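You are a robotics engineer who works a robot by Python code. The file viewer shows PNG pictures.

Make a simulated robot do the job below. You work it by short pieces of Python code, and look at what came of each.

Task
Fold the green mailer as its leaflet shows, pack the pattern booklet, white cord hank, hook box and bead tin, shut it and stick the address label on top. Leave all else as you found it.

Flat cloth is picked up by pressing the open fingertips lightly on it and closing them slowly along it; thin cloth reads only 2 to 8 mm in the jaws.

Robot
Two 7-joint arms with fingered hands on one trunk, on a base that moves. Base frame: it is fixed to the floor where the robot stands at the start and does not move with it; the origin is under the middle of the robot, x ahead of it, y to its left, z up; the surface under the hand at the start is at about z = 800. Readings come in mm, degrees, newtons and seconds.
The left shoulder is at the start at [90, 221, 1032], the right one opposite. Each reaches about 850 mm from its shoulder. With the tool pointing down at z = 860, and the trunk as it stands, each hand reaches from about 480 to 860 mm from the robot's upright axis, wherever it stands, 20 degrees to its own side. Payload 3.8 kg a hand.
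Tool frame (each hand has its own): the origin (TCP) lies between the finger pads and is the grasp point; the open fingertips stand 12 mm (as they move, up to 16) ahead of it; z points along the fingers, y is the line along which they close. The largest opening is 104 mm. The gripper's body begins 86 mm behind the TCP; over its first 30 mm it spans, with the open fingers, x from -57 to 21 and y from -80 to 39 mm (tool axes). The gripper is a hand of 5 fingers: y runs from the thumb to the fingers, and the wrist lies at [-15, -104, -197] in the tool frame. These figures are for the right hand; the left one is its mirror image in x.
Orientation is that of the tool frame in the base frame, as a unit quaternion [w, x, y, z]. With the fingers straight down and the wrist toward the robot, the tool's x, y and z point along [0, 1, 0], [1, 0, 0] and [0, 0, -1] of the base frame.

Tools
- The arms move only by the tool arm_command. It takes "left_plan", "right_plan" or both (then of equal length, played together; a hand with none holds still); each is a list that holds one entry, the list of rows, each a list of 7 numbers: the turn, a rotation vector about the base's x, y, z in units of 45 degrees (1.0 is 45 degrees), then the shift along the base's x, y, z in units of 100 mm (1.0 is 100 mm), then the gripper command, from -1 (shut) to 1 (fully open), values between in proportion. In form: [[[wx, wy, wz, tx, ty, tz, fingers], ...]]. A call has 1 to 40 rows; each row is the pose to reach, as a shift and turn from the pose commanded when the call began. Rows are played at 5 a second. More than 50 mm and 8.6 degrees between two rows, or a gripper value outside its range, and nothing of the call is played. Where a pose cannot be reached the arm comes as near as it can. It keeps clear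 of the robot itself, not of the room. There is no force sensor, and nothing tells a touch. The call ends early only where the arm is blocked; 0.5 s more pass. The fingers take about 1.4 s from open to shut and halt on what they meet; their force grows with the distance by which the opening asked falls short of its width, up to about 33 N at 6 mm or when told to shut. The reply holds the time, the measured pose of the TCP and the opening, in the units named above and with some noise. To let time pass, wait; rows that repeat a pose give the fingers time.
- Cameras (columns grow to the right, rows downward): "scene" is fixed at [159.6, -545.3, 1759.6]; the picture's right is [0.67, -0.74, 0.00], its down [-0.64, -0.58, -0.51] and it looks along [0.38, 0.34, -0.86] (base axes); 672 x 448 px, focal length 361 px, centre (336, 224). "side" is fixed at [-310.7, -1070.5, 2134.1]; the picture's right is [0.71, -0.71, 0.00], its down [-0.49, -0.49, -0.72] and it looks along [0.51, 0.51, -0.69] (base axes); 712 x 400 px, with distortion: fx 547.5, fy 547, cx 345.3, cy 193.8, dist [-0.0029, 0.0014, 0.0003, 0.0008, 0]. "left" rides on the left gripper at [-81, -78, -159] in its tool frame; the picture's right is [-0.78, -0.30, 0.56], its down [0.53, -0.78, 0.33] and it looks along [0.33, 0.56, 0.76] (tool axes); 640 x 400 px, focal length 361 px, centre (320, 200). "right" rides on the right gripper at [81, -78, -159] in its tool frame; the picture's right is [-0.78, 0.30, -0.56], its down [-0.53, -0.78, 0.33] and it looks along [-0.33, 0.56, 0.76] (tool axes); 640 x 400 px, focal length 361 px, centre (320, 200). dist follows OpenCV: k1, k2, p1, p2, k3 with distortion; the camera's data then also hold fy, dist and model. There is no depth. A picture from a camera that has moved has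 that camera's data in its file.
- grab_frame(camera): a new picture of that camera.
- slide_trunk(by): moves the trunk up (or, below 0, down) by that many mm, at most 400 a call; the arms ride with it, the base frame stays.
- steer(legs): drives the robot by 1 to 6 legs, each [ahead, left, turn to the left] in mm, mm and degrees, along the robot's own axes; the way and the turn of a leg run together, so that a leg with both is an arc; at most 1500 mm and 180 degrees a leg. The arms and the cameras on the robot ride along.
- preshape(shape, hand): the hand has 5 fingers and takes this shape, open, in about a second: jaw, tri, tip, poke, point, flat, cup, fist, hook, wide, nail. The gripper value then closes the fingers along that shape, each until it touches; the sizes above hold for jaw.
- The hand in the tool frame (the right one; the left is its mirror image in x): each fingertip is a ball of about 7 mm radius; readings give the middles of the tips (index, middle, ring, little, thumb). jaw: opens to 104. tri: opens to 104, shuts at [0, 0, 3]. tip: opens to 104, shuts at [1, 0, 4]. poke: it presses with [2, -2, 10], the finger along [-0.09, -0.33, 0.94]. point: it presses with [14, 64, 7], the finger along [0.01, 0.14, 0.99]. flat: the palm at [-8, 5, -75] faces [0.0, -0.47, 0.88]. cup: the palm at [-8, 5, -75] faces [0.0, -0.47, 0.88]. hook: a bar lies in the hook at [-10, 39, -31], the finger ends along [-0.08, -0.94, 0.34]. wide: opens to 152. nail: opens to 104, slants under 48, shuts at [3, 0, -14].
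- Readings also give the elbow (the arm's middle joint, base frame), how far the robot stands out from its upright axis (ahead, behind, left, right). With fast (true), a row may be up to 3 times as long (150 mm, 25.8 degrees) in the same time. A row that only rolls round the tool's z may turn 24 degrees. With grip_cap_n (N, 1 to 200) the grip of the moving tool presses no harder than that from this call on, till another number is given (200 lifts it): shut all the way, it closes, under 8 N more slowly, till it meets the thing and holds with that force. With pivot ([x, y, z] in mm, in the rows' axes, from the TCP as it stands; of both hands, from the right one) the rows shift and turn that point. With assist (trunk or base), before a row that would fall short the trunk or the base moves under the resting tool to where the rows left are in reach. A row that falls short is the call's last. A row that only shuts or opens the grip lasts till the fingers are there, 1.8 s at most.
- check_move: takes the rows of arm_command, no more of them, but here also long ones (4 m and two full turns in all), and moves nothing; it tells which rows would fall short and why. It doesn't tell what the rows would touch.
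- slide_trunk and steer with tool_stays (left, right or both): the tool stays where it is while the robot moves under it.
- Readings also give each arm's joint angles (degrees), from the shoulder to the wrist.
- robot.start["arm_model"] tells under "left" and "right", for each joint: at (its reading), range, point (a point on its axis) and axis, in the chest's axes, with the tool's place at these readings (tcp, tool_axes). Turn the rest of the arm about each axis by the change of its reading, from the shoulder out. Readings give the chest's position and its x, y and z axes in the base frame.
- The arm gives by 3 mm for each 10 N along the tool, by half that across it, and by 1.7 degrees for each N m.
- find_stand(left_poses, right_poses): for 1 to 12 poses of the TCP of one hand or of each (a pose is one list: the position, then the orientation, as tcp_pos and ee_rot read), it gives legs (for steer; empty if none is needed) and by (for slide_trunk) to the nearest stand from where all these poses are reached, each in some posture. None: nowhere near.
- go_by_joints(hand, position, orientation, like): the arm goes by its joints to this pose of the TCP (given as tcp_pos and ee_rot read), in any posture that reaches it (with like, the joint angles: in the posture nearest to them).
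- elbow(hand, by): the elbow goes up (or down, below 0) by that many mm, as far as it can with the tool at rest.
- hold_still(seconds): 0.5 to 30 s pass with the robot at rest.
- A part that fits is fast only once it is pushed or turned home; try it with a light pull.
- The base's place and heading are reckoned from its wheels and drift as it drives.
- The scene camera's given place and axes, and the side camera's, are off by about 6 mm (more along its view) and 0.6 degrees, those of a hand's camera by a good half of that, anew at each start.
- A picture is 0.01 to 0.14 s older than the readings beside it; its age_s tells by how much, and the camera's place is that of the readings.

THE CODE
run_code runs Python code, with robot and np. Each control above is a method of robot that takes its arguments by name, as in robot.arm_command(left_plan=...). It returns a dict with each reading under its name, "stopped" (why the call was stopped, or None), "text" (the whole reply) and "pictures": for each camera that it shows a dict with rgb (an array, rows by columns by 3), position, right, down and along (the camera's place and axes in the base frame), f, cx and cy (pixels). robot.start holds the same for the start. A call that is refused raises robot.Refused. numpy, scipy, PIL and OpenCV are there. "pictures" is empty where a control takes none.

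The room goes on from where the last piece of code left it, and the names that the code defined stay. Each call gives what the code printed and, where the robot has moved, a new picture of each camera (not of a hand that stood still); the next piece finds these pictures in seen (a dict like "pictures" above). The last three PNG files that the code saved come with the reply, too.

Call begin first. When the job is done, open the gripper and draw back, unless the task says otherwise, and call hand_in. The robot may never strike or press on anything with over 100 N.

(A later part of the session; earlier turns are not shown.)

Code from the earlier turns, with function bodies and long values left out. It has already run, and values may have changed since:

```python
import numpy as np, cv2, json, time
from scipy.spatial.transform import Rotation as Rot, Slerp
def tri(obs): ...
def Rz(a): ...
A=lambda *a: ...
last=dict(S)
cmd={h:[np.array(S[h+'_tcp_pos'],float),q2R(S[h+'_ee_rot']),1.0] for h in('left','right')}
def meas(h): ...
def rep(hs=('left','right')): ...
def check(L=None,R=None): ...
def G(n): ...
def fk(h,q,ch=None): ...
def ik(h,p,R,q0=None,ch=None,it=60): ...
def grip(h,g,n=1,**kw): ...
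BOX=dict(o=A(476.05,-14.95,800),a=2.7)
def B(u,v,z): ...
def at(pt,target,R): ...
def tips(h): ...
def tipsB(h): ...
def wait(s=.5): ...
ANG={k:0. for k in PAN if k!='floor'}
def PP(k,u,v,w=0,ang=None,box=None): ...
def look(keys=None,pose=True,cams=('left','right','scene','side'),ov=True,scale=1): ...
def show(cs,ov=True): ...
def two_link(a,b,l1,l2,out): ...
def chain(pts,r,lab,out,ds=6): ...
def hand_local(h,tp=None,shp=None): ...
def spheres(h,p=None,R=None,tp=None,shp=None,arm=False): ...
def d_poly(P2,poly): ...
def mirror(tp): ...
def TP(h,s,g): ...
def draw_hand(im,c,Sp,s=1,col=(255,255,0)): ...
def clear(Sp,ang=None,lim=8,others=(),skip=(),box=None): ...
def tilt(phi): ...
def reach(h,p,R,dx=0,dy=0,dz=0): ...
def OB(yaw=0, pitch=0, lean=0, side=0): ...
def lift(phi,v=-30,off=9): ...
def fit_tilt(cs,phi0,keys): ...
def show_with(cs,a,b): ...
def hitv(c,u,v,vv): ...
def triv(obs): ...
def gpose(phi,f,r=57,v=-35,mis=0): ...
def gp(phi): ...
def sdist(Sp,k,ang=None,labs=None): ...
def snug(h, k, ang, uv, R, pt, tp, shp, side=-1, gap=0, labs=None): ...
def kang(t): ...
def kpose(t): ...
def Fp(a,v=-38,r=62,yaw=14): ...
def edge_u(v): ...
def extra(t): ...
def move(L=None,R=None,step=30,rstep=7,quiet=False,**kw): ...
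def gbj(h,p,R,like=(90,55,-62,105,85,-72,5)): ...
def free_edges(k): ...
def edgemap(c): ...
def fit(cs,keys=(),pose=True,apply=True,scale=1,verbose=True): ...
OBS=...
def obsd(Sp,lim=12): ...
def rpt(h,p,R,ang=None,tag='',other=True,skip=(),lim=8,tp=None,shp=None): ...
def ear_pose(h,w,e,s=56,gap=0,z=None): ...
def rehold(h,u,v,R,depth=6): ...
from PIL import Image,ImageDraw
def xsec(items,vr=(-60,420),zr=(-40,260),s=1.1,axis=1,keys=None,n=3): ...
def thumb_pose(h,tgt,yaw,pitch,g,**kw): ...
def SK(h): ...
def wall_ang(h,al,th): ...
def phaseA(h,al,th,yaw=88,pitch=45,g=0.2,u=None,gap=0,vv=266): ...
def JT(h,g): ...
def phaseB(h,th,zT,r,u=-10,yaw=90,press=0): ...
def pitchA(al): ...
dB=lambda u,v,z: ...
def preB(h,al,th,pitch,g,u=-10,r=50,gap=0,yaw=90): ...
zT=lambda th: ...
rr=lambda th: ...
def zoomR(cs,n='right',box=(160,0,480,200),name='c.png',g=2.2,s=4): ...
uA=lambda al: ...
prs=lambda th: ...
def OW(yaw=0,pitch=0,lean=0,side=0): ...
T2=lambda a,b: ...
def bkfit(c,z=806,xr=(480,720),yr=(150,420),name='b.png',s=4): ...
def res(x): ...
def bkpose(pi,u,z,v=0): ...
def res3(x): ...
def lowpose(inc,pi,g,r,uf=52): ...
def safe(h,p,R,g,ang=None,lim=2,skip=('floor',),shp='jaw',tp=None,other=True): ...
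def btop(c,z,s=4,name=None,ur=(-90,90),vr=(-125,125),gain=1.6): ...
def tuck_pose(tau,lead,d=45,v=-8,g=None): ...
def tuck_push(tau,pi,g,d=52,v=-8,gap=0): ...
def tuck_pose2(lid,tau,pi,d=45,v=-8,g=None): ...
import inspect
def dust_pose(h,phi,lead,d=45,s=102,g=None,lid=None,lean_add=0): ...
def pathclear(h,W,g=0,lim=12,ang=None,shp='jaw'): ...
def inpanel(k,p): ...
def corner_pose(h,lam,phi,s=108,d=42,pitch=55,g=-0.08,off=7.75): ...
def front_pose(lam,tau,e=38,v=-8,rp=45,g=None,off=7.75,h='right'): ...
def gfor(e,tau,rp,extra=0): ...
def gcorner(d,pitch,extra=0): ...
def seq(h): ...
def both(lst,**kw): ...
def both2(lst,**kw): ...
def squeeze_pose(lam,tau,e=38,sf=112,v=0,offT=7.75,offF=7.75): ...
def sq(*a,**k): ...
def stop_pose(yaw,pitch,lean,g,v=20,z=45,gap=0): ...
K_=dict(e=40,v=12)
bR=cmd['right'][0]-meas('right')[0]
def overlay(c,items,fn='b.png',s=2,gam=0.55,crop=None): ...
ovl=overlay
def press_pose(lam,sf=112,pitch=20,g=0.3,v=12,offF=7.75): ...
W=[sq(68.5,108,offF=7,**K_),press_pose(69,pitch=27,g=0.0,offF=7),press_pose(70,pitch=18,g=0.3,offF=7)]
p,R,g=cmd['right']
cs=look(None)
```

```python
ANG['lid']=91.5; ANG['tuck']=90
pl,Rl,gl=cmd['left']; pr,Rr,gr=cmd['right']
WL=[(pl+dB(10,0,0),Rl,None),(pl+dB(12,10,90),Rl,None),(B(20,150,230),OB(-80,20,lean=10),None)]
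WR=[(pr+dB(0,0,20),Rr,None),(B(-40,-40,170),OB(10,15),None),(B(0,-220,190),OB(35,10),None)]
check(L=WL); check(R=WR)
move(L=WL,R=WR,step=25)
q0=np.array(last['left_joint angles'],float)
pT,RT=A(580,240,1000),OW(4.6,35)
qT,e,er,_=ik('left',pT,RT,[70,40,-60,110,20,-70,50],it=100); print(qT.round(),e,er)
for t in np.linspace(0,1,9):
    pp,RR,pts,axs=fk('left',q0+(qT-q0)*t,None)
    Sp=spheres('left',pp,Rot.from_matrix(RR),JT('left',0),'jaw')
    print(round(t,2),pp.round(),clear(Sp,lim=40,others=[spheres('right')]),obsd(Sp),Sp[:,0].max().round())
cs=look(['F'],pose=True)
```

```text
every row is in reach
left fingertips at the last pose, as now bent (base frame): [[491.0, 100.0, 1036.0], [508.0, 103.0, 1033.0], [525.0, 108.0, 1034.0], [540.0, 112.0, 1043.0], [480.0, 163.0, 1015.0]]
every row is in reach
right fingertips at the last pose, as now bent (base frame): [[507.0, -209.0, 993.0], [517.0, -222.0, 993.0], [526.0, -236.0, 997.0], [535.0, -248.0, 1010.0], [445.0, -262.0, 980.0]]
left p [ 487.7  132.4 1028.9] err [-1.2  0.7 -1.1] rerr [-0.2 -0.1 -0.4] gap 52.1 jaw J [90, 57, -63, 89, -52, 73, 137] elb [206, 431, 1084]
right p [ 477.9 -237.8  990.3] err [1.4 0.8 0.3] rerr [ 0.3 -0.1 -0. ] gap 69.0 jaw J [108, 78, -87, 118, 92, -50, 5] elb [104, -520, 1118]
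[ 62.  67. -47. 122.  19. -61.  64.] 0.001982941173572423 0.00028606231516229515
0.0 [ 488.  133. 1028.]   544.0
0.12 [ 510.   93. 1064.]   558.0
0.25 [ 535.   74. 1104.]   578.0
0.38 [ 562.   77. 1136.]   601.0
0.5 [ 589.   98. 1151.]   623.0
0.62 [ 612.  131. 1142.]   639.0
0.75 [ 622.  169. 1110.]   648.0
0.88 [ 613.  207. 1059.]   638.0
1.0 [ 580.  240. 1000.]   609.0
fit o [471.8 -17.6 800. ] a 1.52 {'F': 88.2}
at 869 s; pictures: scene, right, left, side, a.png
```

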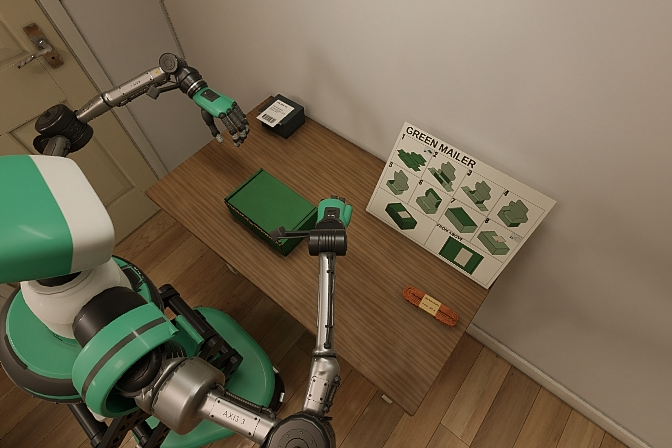

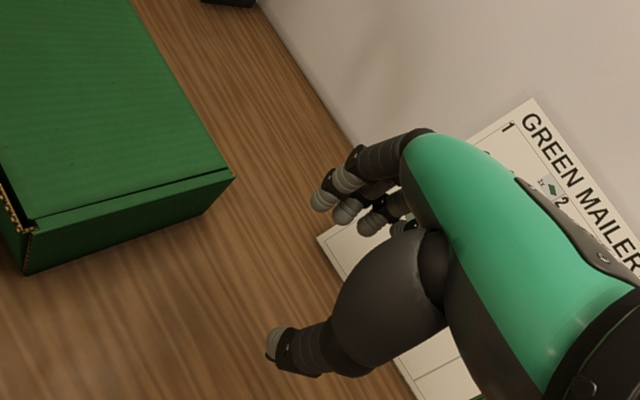

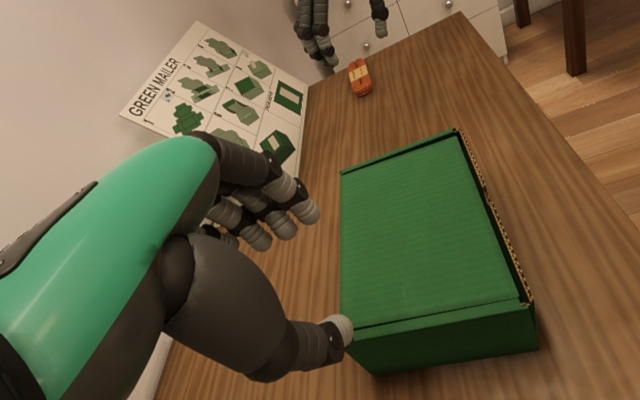

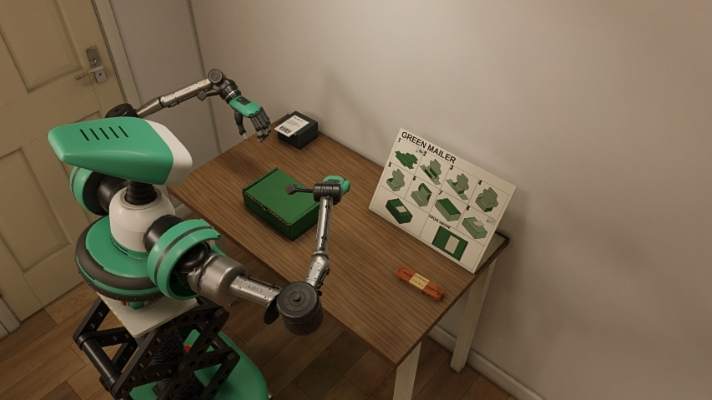

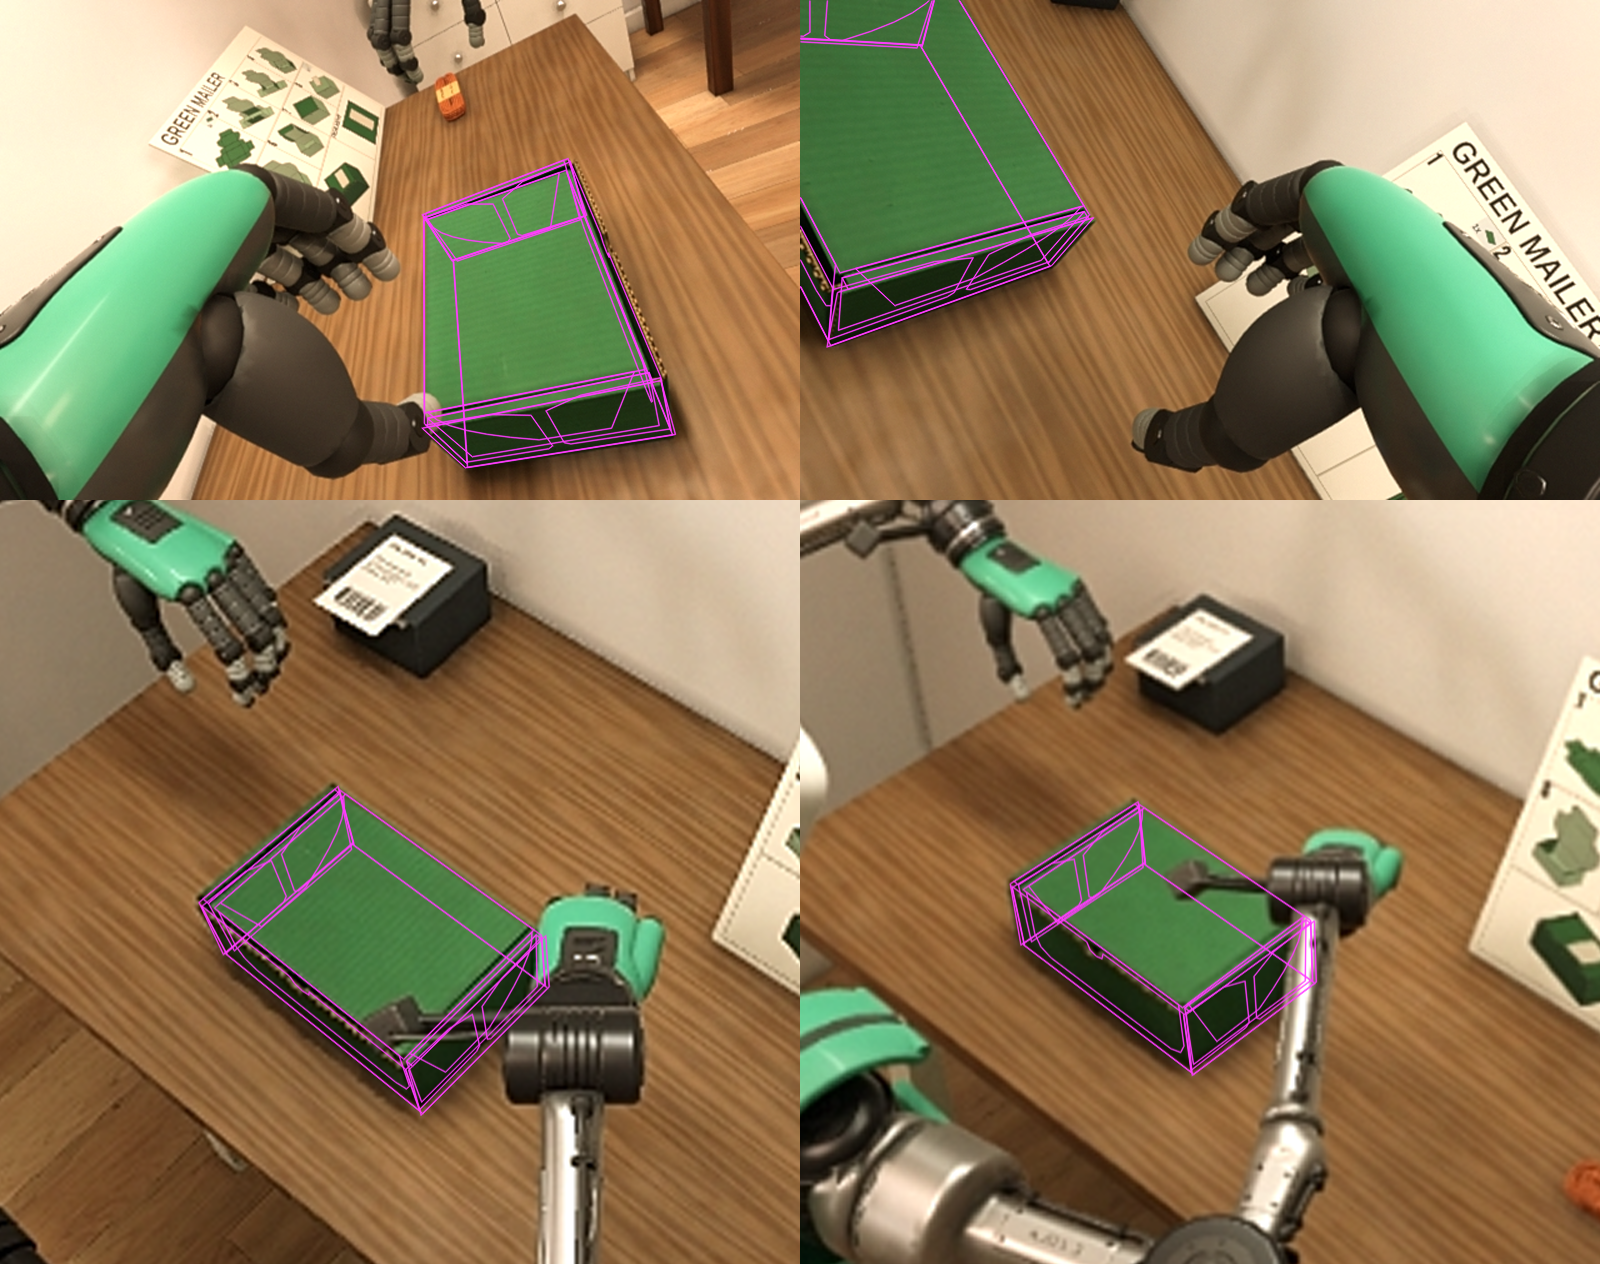

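```python
gbj('left',pT,RT,like=[float(x) for x in qT.round()])
V=[]
W=[(A(610,320,950),OW(4.6,40),-0.4),(A(630,310,885),OW(4.6,58),-0.4)]
pathclear('left',W,lim=15)
r=check(L=W)
for w in W:
    move(L=w,step=25); wait(0.5); V.append(G('left'))
im=np.vstack([cv2.resize(c['rgb'],None,fx=2,fy=2,interpolation=cv2.INTER_CUBIC) for c in V]); Image.fromarray(im).save('b.png')
print(OBS)
```

```text
[] None
left p [579.1 240.6 999.3] err [0. 0. 0.] rerr [0. 0. 0.] gap 52.1 jaw J [60, 66, -45, 122, 19, -62, 63] elb [148, 462, 1033]
every row is in reach
left fingertips at the last pose, as now bent (base frame): [[652.0, 305.0, 912.0], [651.0, 322.0, 912.0], [646.0, 339.0, 914.0], [636.0, 352.0, 923.0], [616.0, 307.0, 855.0]]
left p [610.2 318.9 950.1] err [ 0.2 -1.1  0.1] rerr [ 0.1  0.4 -0.1] gap 31.0 jaw J [49, 72, -44, 112, 8, -41, 72] elb [117, 476, 1035]
left p [632.3 310.4 885.9] err [2.3 0.4 0.9] rerr [-0.2  0.1 -0.2] gap 32.1 jaw J [30, 57, -36, 100, -50, -35, 107] elb [114, 440, 949]
{'orange': (array([ 546., -539.,  800.]), 7, array([22., 80., 22.])), 'printer': (array([778., 257., 800.]), 4.3, array([57., 61., 76.])), 'label': (array([743., 253., 800.]), 4.6, array([57., 38., 80.]))}
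at 875 s; pictures: scene, left, side, b.png
```

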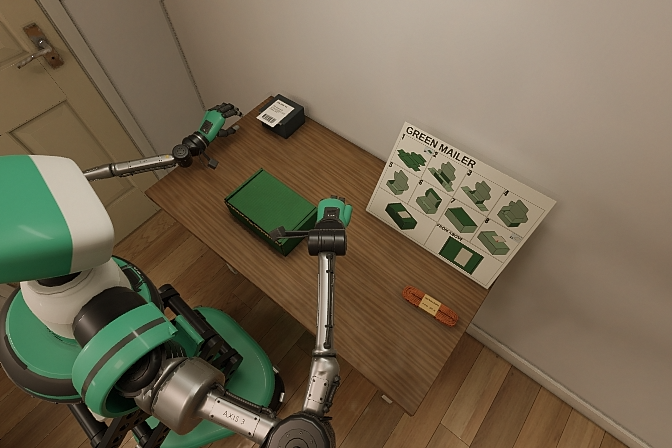

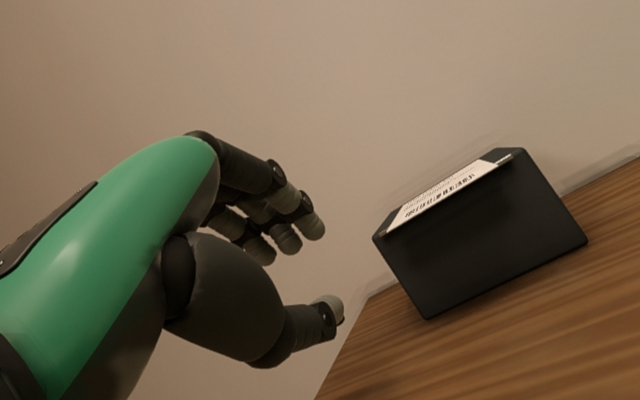

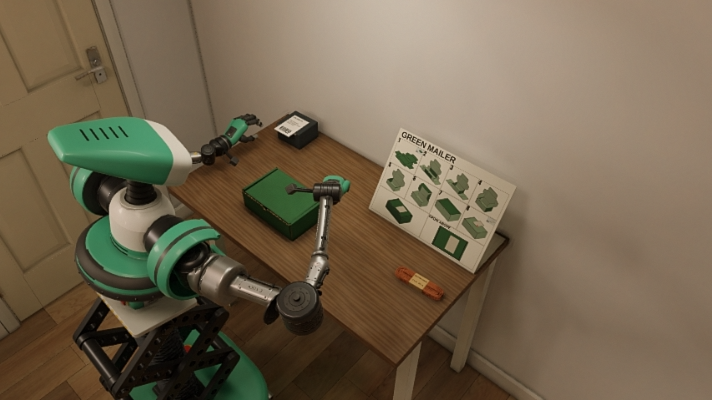

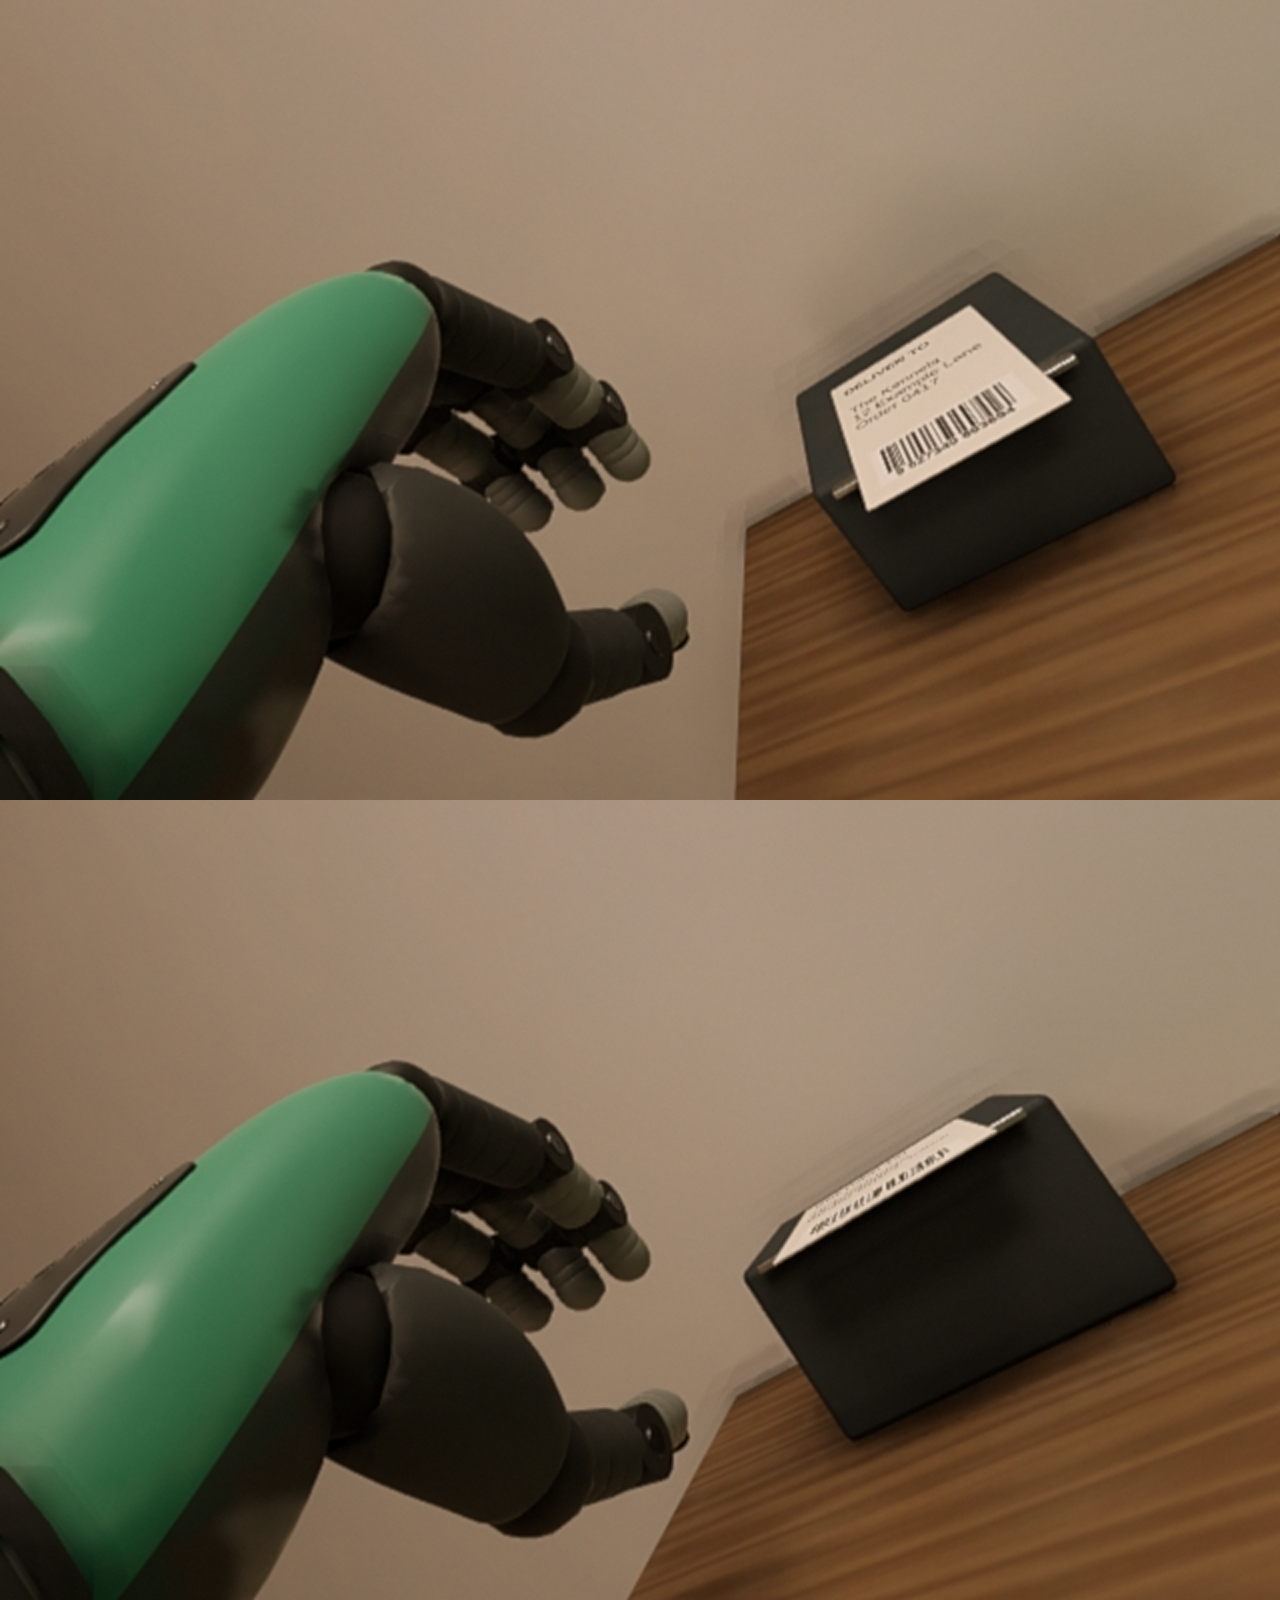

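```python
pts={'NL':((867,511),(774,1266)),'NR':((1071,398),(996,1130)),'FL':((831,391),(808,1205)),'FR':((968,306),(959,1118)),
 'barL':((833,495),(760,1269)),'barR':((1076,359),(1026,1112)),'botL':((908,610),(853,1439)),'botR':((1176,482),(1176,1285))}
Q={}
for k,(a,b) in pts.items():
    p,e=tri([(V[0],a[0]/2,a[1]/2),(V[1],b[0]/2,(b[1]-800)/2)]); Q[k]=p; print(k,p.round(1),e)
print(np.linalg.norm(Q['NL']-Q['NR']),np.linalg.norm(Q['NL']-Q['FL']),np.linalg.norm(Q['FL']-Q['FR']))
```

```text
NL [688.5 282.6 876.4] [array([ 0.1, -0.1]), array([-0.2,  0.1])]
NR [693.2 206.9 877.4] [array([-0.1,  0. ]), array([ 0.1, -0.1])]
FL [796.2 288.7 879.5] [array([ 0.7, -0.6]), array([-0.7,  0.6])]
FR [808.1 215.4 876.7] [array([ 0.7, -0.5]), array([-0.7,  0.5])]
barL [712.5 295.9 875. ] [array([ 0.5, -0.5]), array([-0.6,  0.5])]
barR [719.8 197.  874.4] [array([ 0.4, -0.2]), array([-0.4,  0.3])]
botL [719.2 303.5 804.3] [array([-0.2,  0.2]), array([ 0.3, -0.2])]
botR [726.7 189.8 804.4] [array([ 0.1, -0.1]), array([-0.2,  0.1])]
75.94157472112254 107.91523997222794 74.2834842430502
at 875 s; pictures: none, as the robot has not moved
```

```python
Le=(Q['NL']+Q['NR'])/2; Le[2]=876; la=4.2
ex=Rz(la).apply([1,0,0]); ey=Rz(la).apply([0,1,0])
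def lab_pose(d,pitch=66,g=-0.45,dz=0):
    R=OW(la,pitch); return at(A(0,0,3.2),Le+ex*d-ey*2+A(0,0,dz),R),R,g
for d in (-40,0,11.5):
    p,R,g=lab_pose(d); rpt('left',p,R,tag=f'{d} {p.round()}',tp=JT('left',g),shp='jaw',lim=30)
W=[lab_pose(-45),lab_pose(-12)]
r=check(L=W+[lab_pose(11.5)])
move(L=W,step=15)
bL=cmd['left'][0]-meas('left')[0]; print(bL)
p,R,g=lab_pose(11.5); move(L=(p+bL,R,g),step=6)
print(np.array(tips('left')).round(1))
c=G('left'); Image.fromarray(cv2.resize(c['rgb'][100:380,200:560],None,fx=3.5,fy=3.5,interpolation=cv2.INTER_CUBIC)).save('b.png')
```

```text
-40 [648. 240. 877.] ok[32, 42, -38, 94, -70, -38, 112] cam-eFL-:22 cam-eKL-:22 cam-oL-:18 cam-sL+:20 cam-iL+:25 cam-dL-:29 wrist-table:6 
0 [688. 243. 877.] ok[32, 28, -24, 84, -82, -24, 111] cam-eKL-:23 cam-oL-:20 cam-sL+:22 cam-iL+:27 wrist-table:6 thumb-label:-4
11.5 [700. 243. 877.] ok[32, 23, -19, 80, -88, -20, 113] cam-K+:30 cam-eKL-:24 cam-oL-:21 cam-sL+:22 cam-iL+:27 wrist-table:6 thumb-label:-8
every row is in reach
left fingertips at the last pose, as now bent (base frame): [[714.0, 238.0, 896.0], [713.0, 255.0, 897.0], [708.0, 271.0, 899.0], [697.0, 285.0, 906.0], [694.0, 242.0, 856.0]]
left p [677.1 240.9 877.7] err [ 1.  -0.8  0.4] rerr [0.1 0.3 0. ] gap 30.9 jaw J [38, 40, -40, 87, -70, -36, 114] elb [154, 375, 905]
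[-0.96216276  0.76506244 -0.39844274]
left p [699.8 243.8 877.5] err [ 1.2 -0.4  0.6] rerr [0.1 0.3 0. ] gap 30.9 jaw J [41, 37, -41, 80, -73, -34, 118] elb [172, 364, 904]
[[712.3 239.  895.7]
 [712.5 255.6 896. ]
 [706.8 272.8 897.6]
 [695.4 285.7 904. ]
 [693.3 242.4 855.1]]
at 879 s; pictures: scene, left, side, b.png
```

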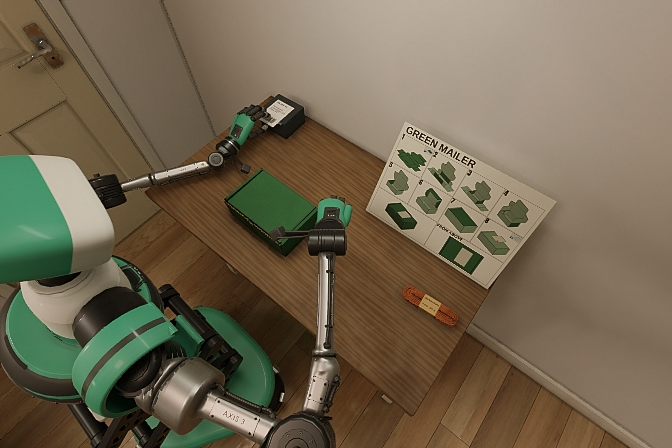

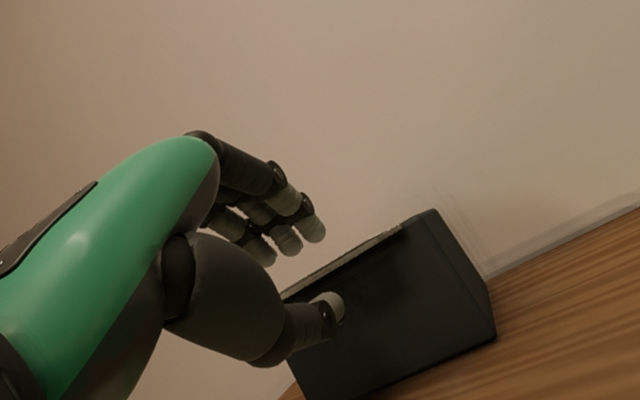

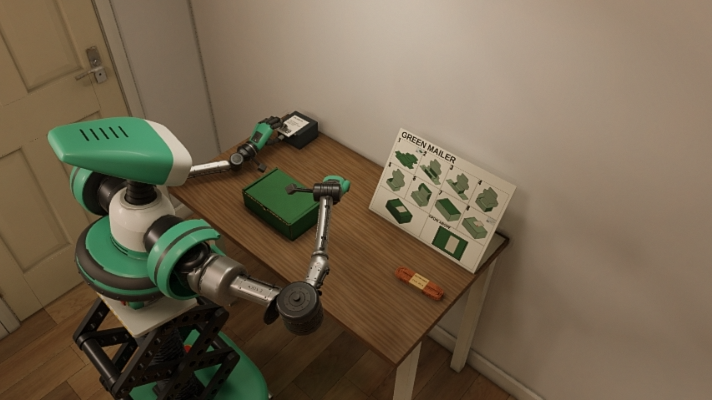

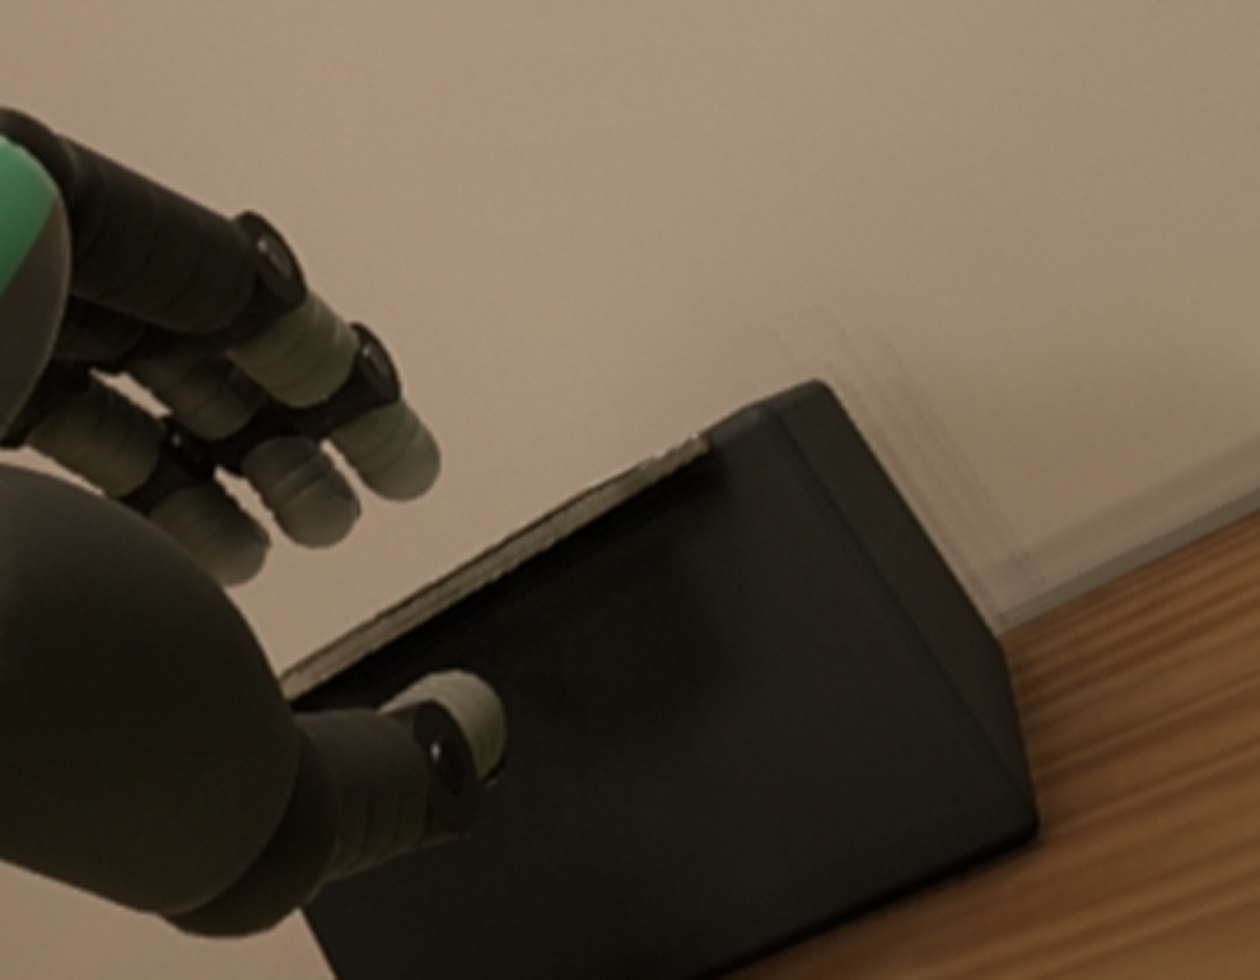

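```python
p,R,g=lab_pose(13.5,dz=0.3); move(L=(p+bL,R,g),step=6)
grip('left',-1,1,grip_cap_n=14); rep(['left'])
print(np.array(tips('left')).round(1))
c=G('left'); Image.fromarray(cv2.resize(c['rgb'][100:380,200:560],None,fx=3.5,fy=3.5,interpolation=cv2.INTER_CUBIC)).save('b.png')
c=G('scene'); Image.fromarray(cv2.resize(c['rgb'][70:170,210:340],None,fx=7,fy=7,interpolation=cv2.INTER_CUBIC)).save('a.png')
```

```text
left p [702.  244.  877.8] err [ 1.4 -0.3  0.6] rerr [0.1 0.3 0. ] gap 30.9 jaw J [42, 37, -41, 80, -74, -34, 117] elb [176, 364, 903]
left p [701.7 244.  877.7] err [ 1.1 -0.3  0.5] rerr [ 0.2  0.2 -0. ] gap 0.1 jaw J [42, 37, -41, 80, -74, -34, 118] elb [176, 364, 903]
[[708.2 238.4 881.1]
 [706.6 255.8 880.5]
 [701.7 272.4 879.8]
 [688.8 286.1 885.4]
 [700.8 244.2 868.4]]
at 881 s; pictures: scene, left, side, b.png, a.png
```

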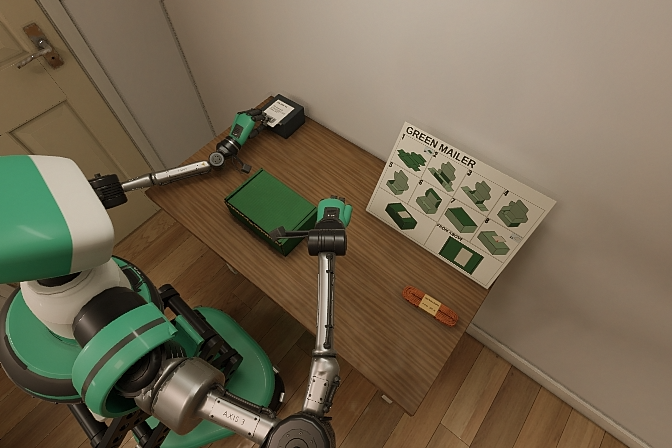

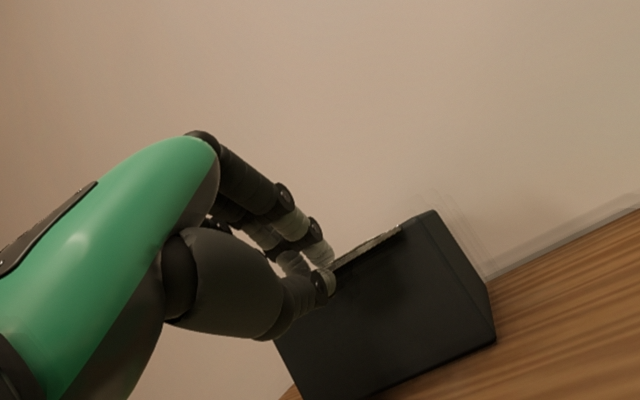

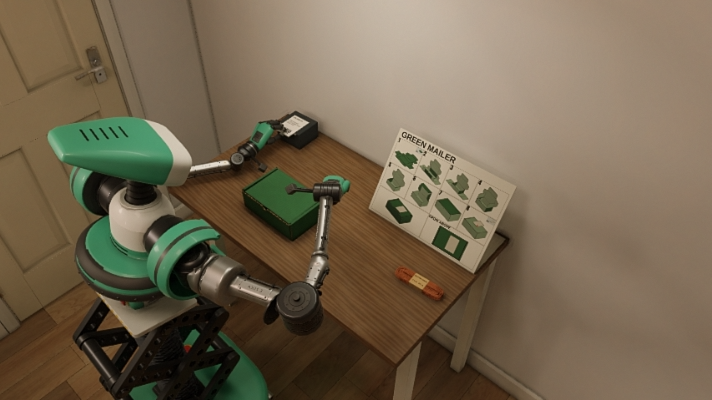

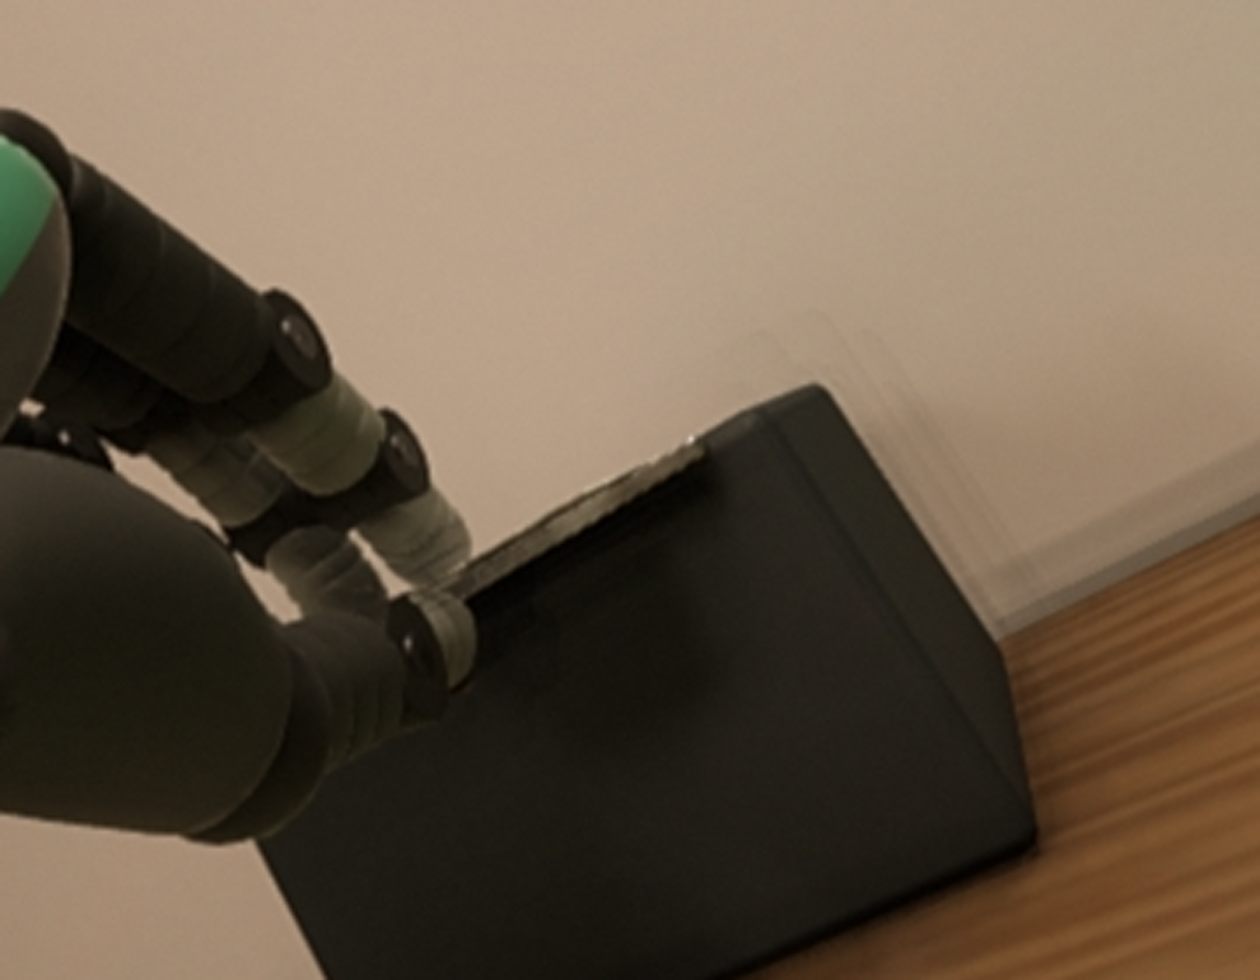

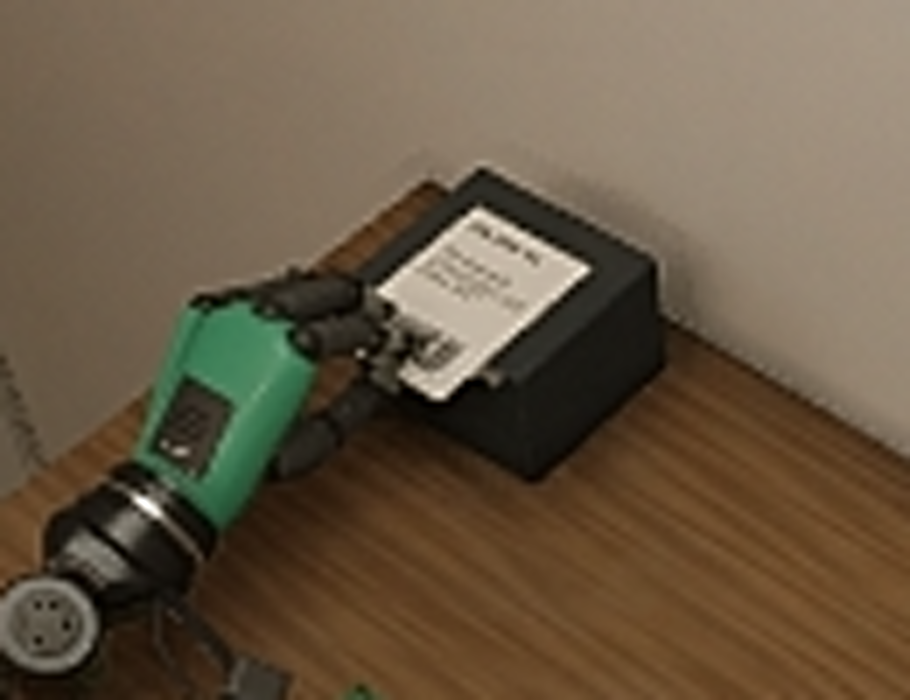

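```python
def pics(hand='left',crop=(200,100,560,380),sc=(210,60,340,170)):
    c=G(hand); a=cv2.resize(c['rgb'][crop[1]:crop[3],crop[0]:crop[2]],None,fx=2.5,fy=2.5,interpolation=cv2.INTER_CUBIC)
    s=G('scene'); b=s['rgb'][sc[1]:sc[3],sc[0]:sc[2]]; f=a.shape[0]/b.shape[0]; b=cv2.resize(b,(int(b.shape[1]*f),a.shape[0]),interpolation=cv2.INTER_CUBIC)
    Image.fromarray(np.clip(np.hstack([a,b])*1.3,0,255).astype(np.uint8)).save('b.png'); return c,s
p0,R0,_=cmd['left']
move(L=(p0+A(0,0,14)-ex*4,R0,-1),step=2.5)
pics();
```

```text
left p [697.4 242.4 891.5] err [ 0.8 -1.6  0.3] rerr [ 0.2  0.2 -0. ] gap 0.1 jaw J [41, 38, -40, 83, -70, -34, 114] elb [172, 367, 910]
Traceback (most recent call last):
  File "code193", line 7, in <module>
    pics();
    ~~~~^^
  File "code193", line 2, in pics
    c=G(hand); a=cv2.resize(c['rgb'][crop[1]:crop[3],crop[0]:crop[2]],None,fx=2.5,fy=2.5,interpolation=cv2.INTER_CUBIC)
  File "code10", line 8, in G
    r=robot.grab_frame(camera=n); upd(r); c=fix(r['pictures'][n],n); pics[n]=r['pictures'][n]; return c
                                                                     ~~~~^^^
TypeError: 'function' object does not support item assignment
at 883 s; pictures: scene, left, side
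```

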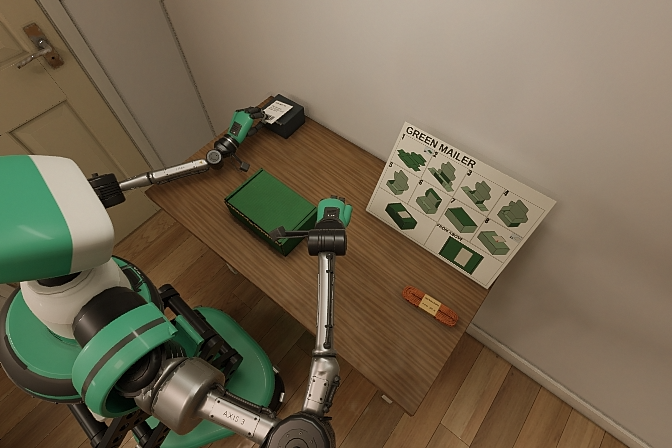

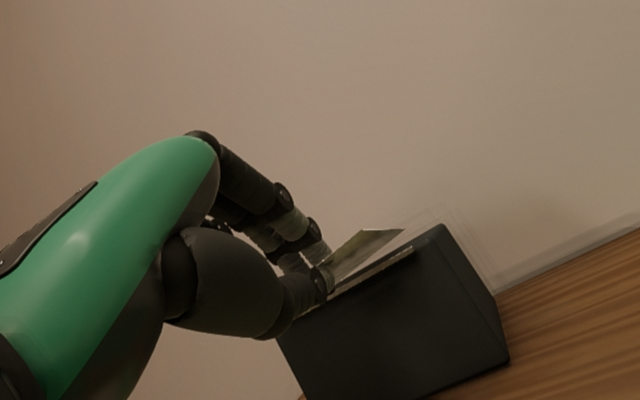

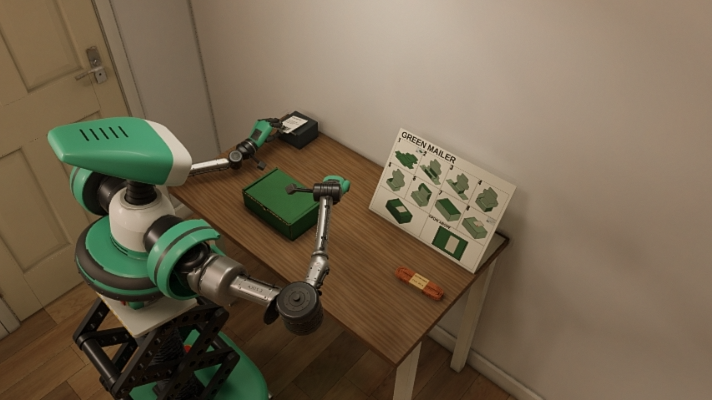

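```python
duo=pics; pics={}
c1,s1=duo(); os_=Image.open('b.png').copy(); os_.save('a.png')
move(L=(p0+A(0,0,40)-ex*12,R0,-1),step=4)
c2,s2=duo();
```

```text
left p [688.9 244.1 918.8] err [0.3 0.7 1.6] rerr [0.1 0.3 0.2] gap 0.1 jaw J [40, 40, -38, 89, -62, -34, 106] elb [165, 378, 914]
at 885 s; pictures: scene, left, side, a.png, b.png
```

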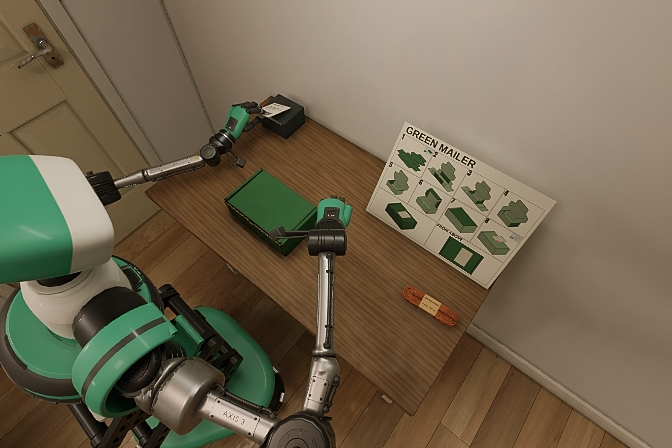

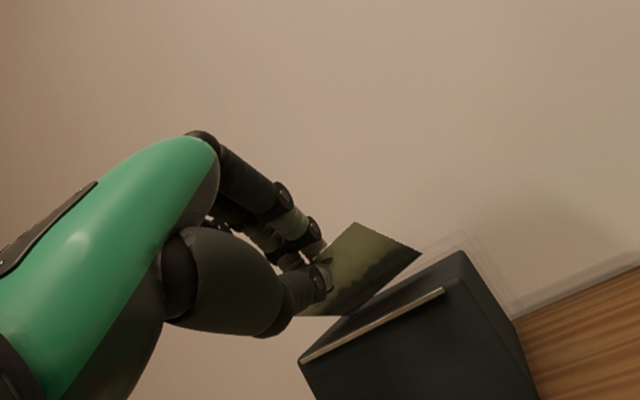

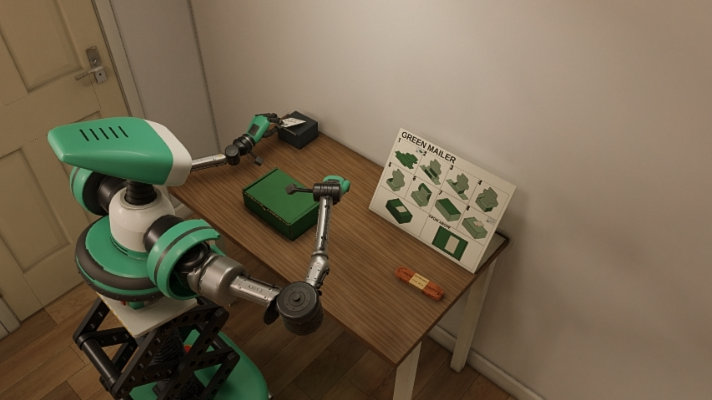

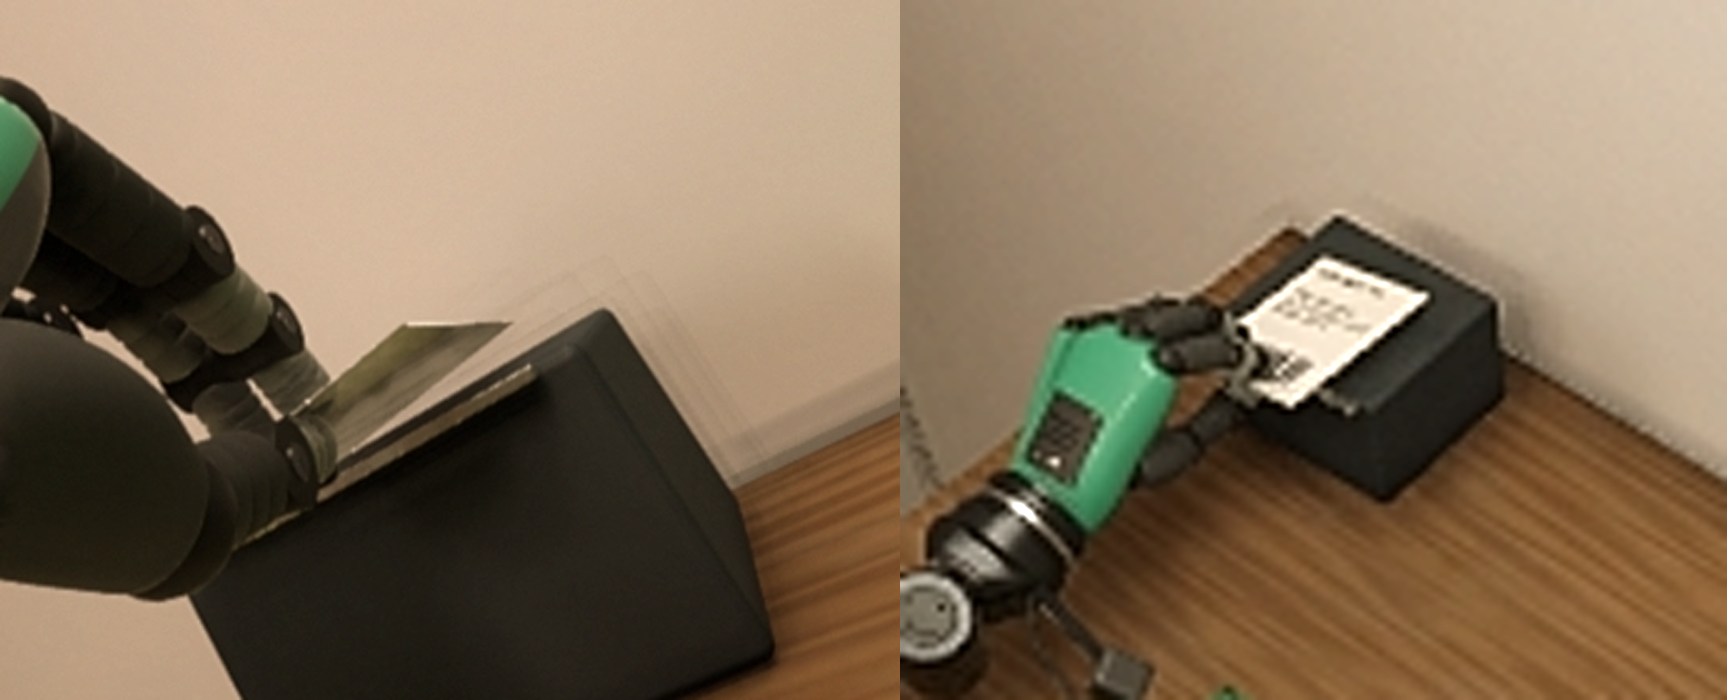

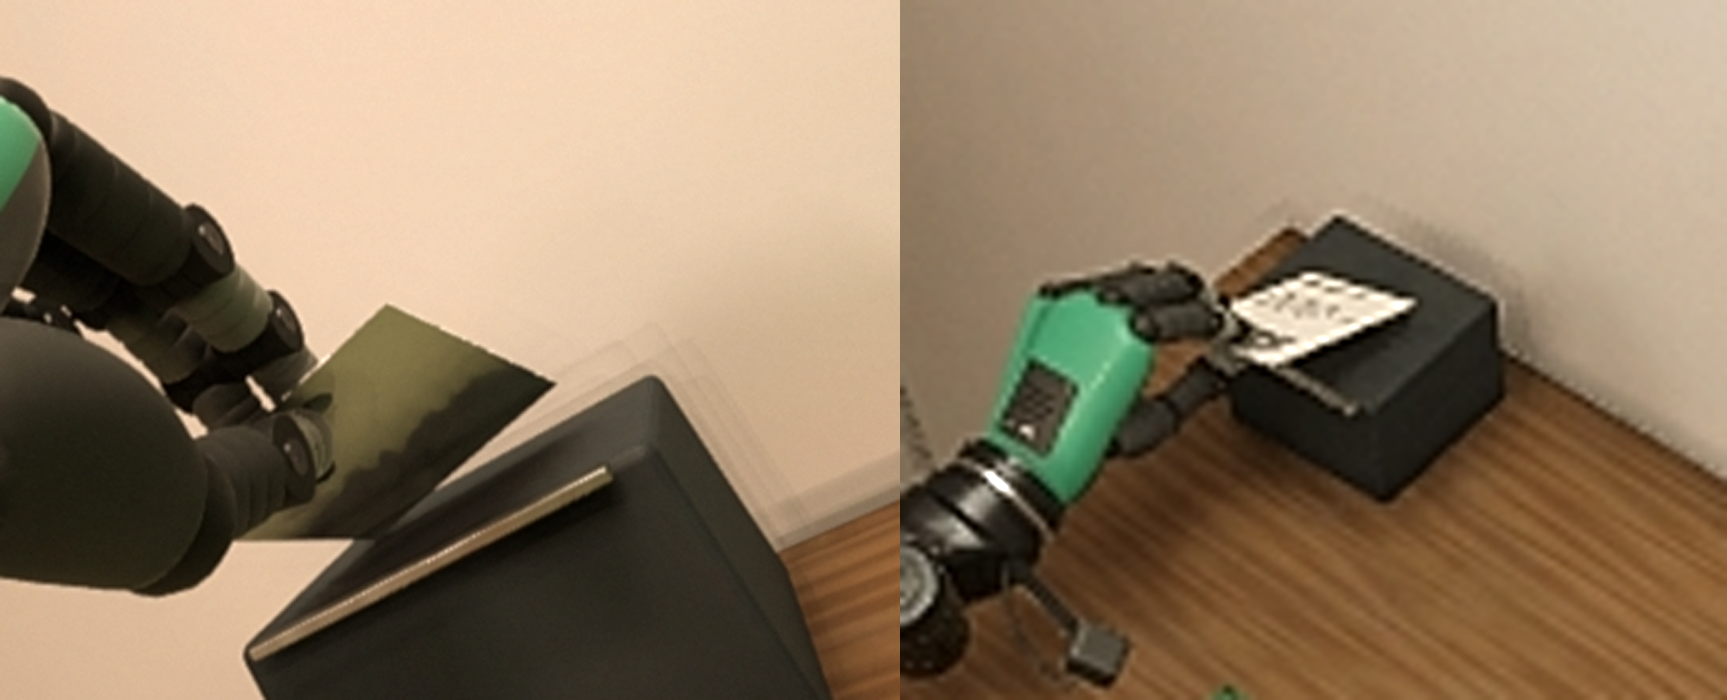

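```python
move(L=[(p0+A(0,0,80)-ex*16,R0,-1),(p0+A(0,0,115)-ex*60,R0,-1)],step=8)
wait(1)
c3,s3=duo(crop=(220,150,520,380)); d3=G('side')
print(np.array(tips('left')).round(1))
Image.fromarray(cv2.resize(d3['rgb'][80:160,240:340],None,fx=8,fy=8,interpolation=cv2.INTER_CUBIC)).save('a.png')
```

```text
left p [641.6 240.3 991.8] err [ 0.8  0.4 -0.4] rerr [0.1 0.3 0. ] gap 0.1 jaw J [40, 51, -37, 108, -42, -42, 91] elb [148, 421, 945]
[[647.7 235.9 995.3]
 [646.4 252.  992.2]
 [640.4 268.  991.3]
 [629.  281.6 998.4]
 [641.3 240.4 985. ]]
at 889 s; pictures: scene, left, side, b.png, a.png
```

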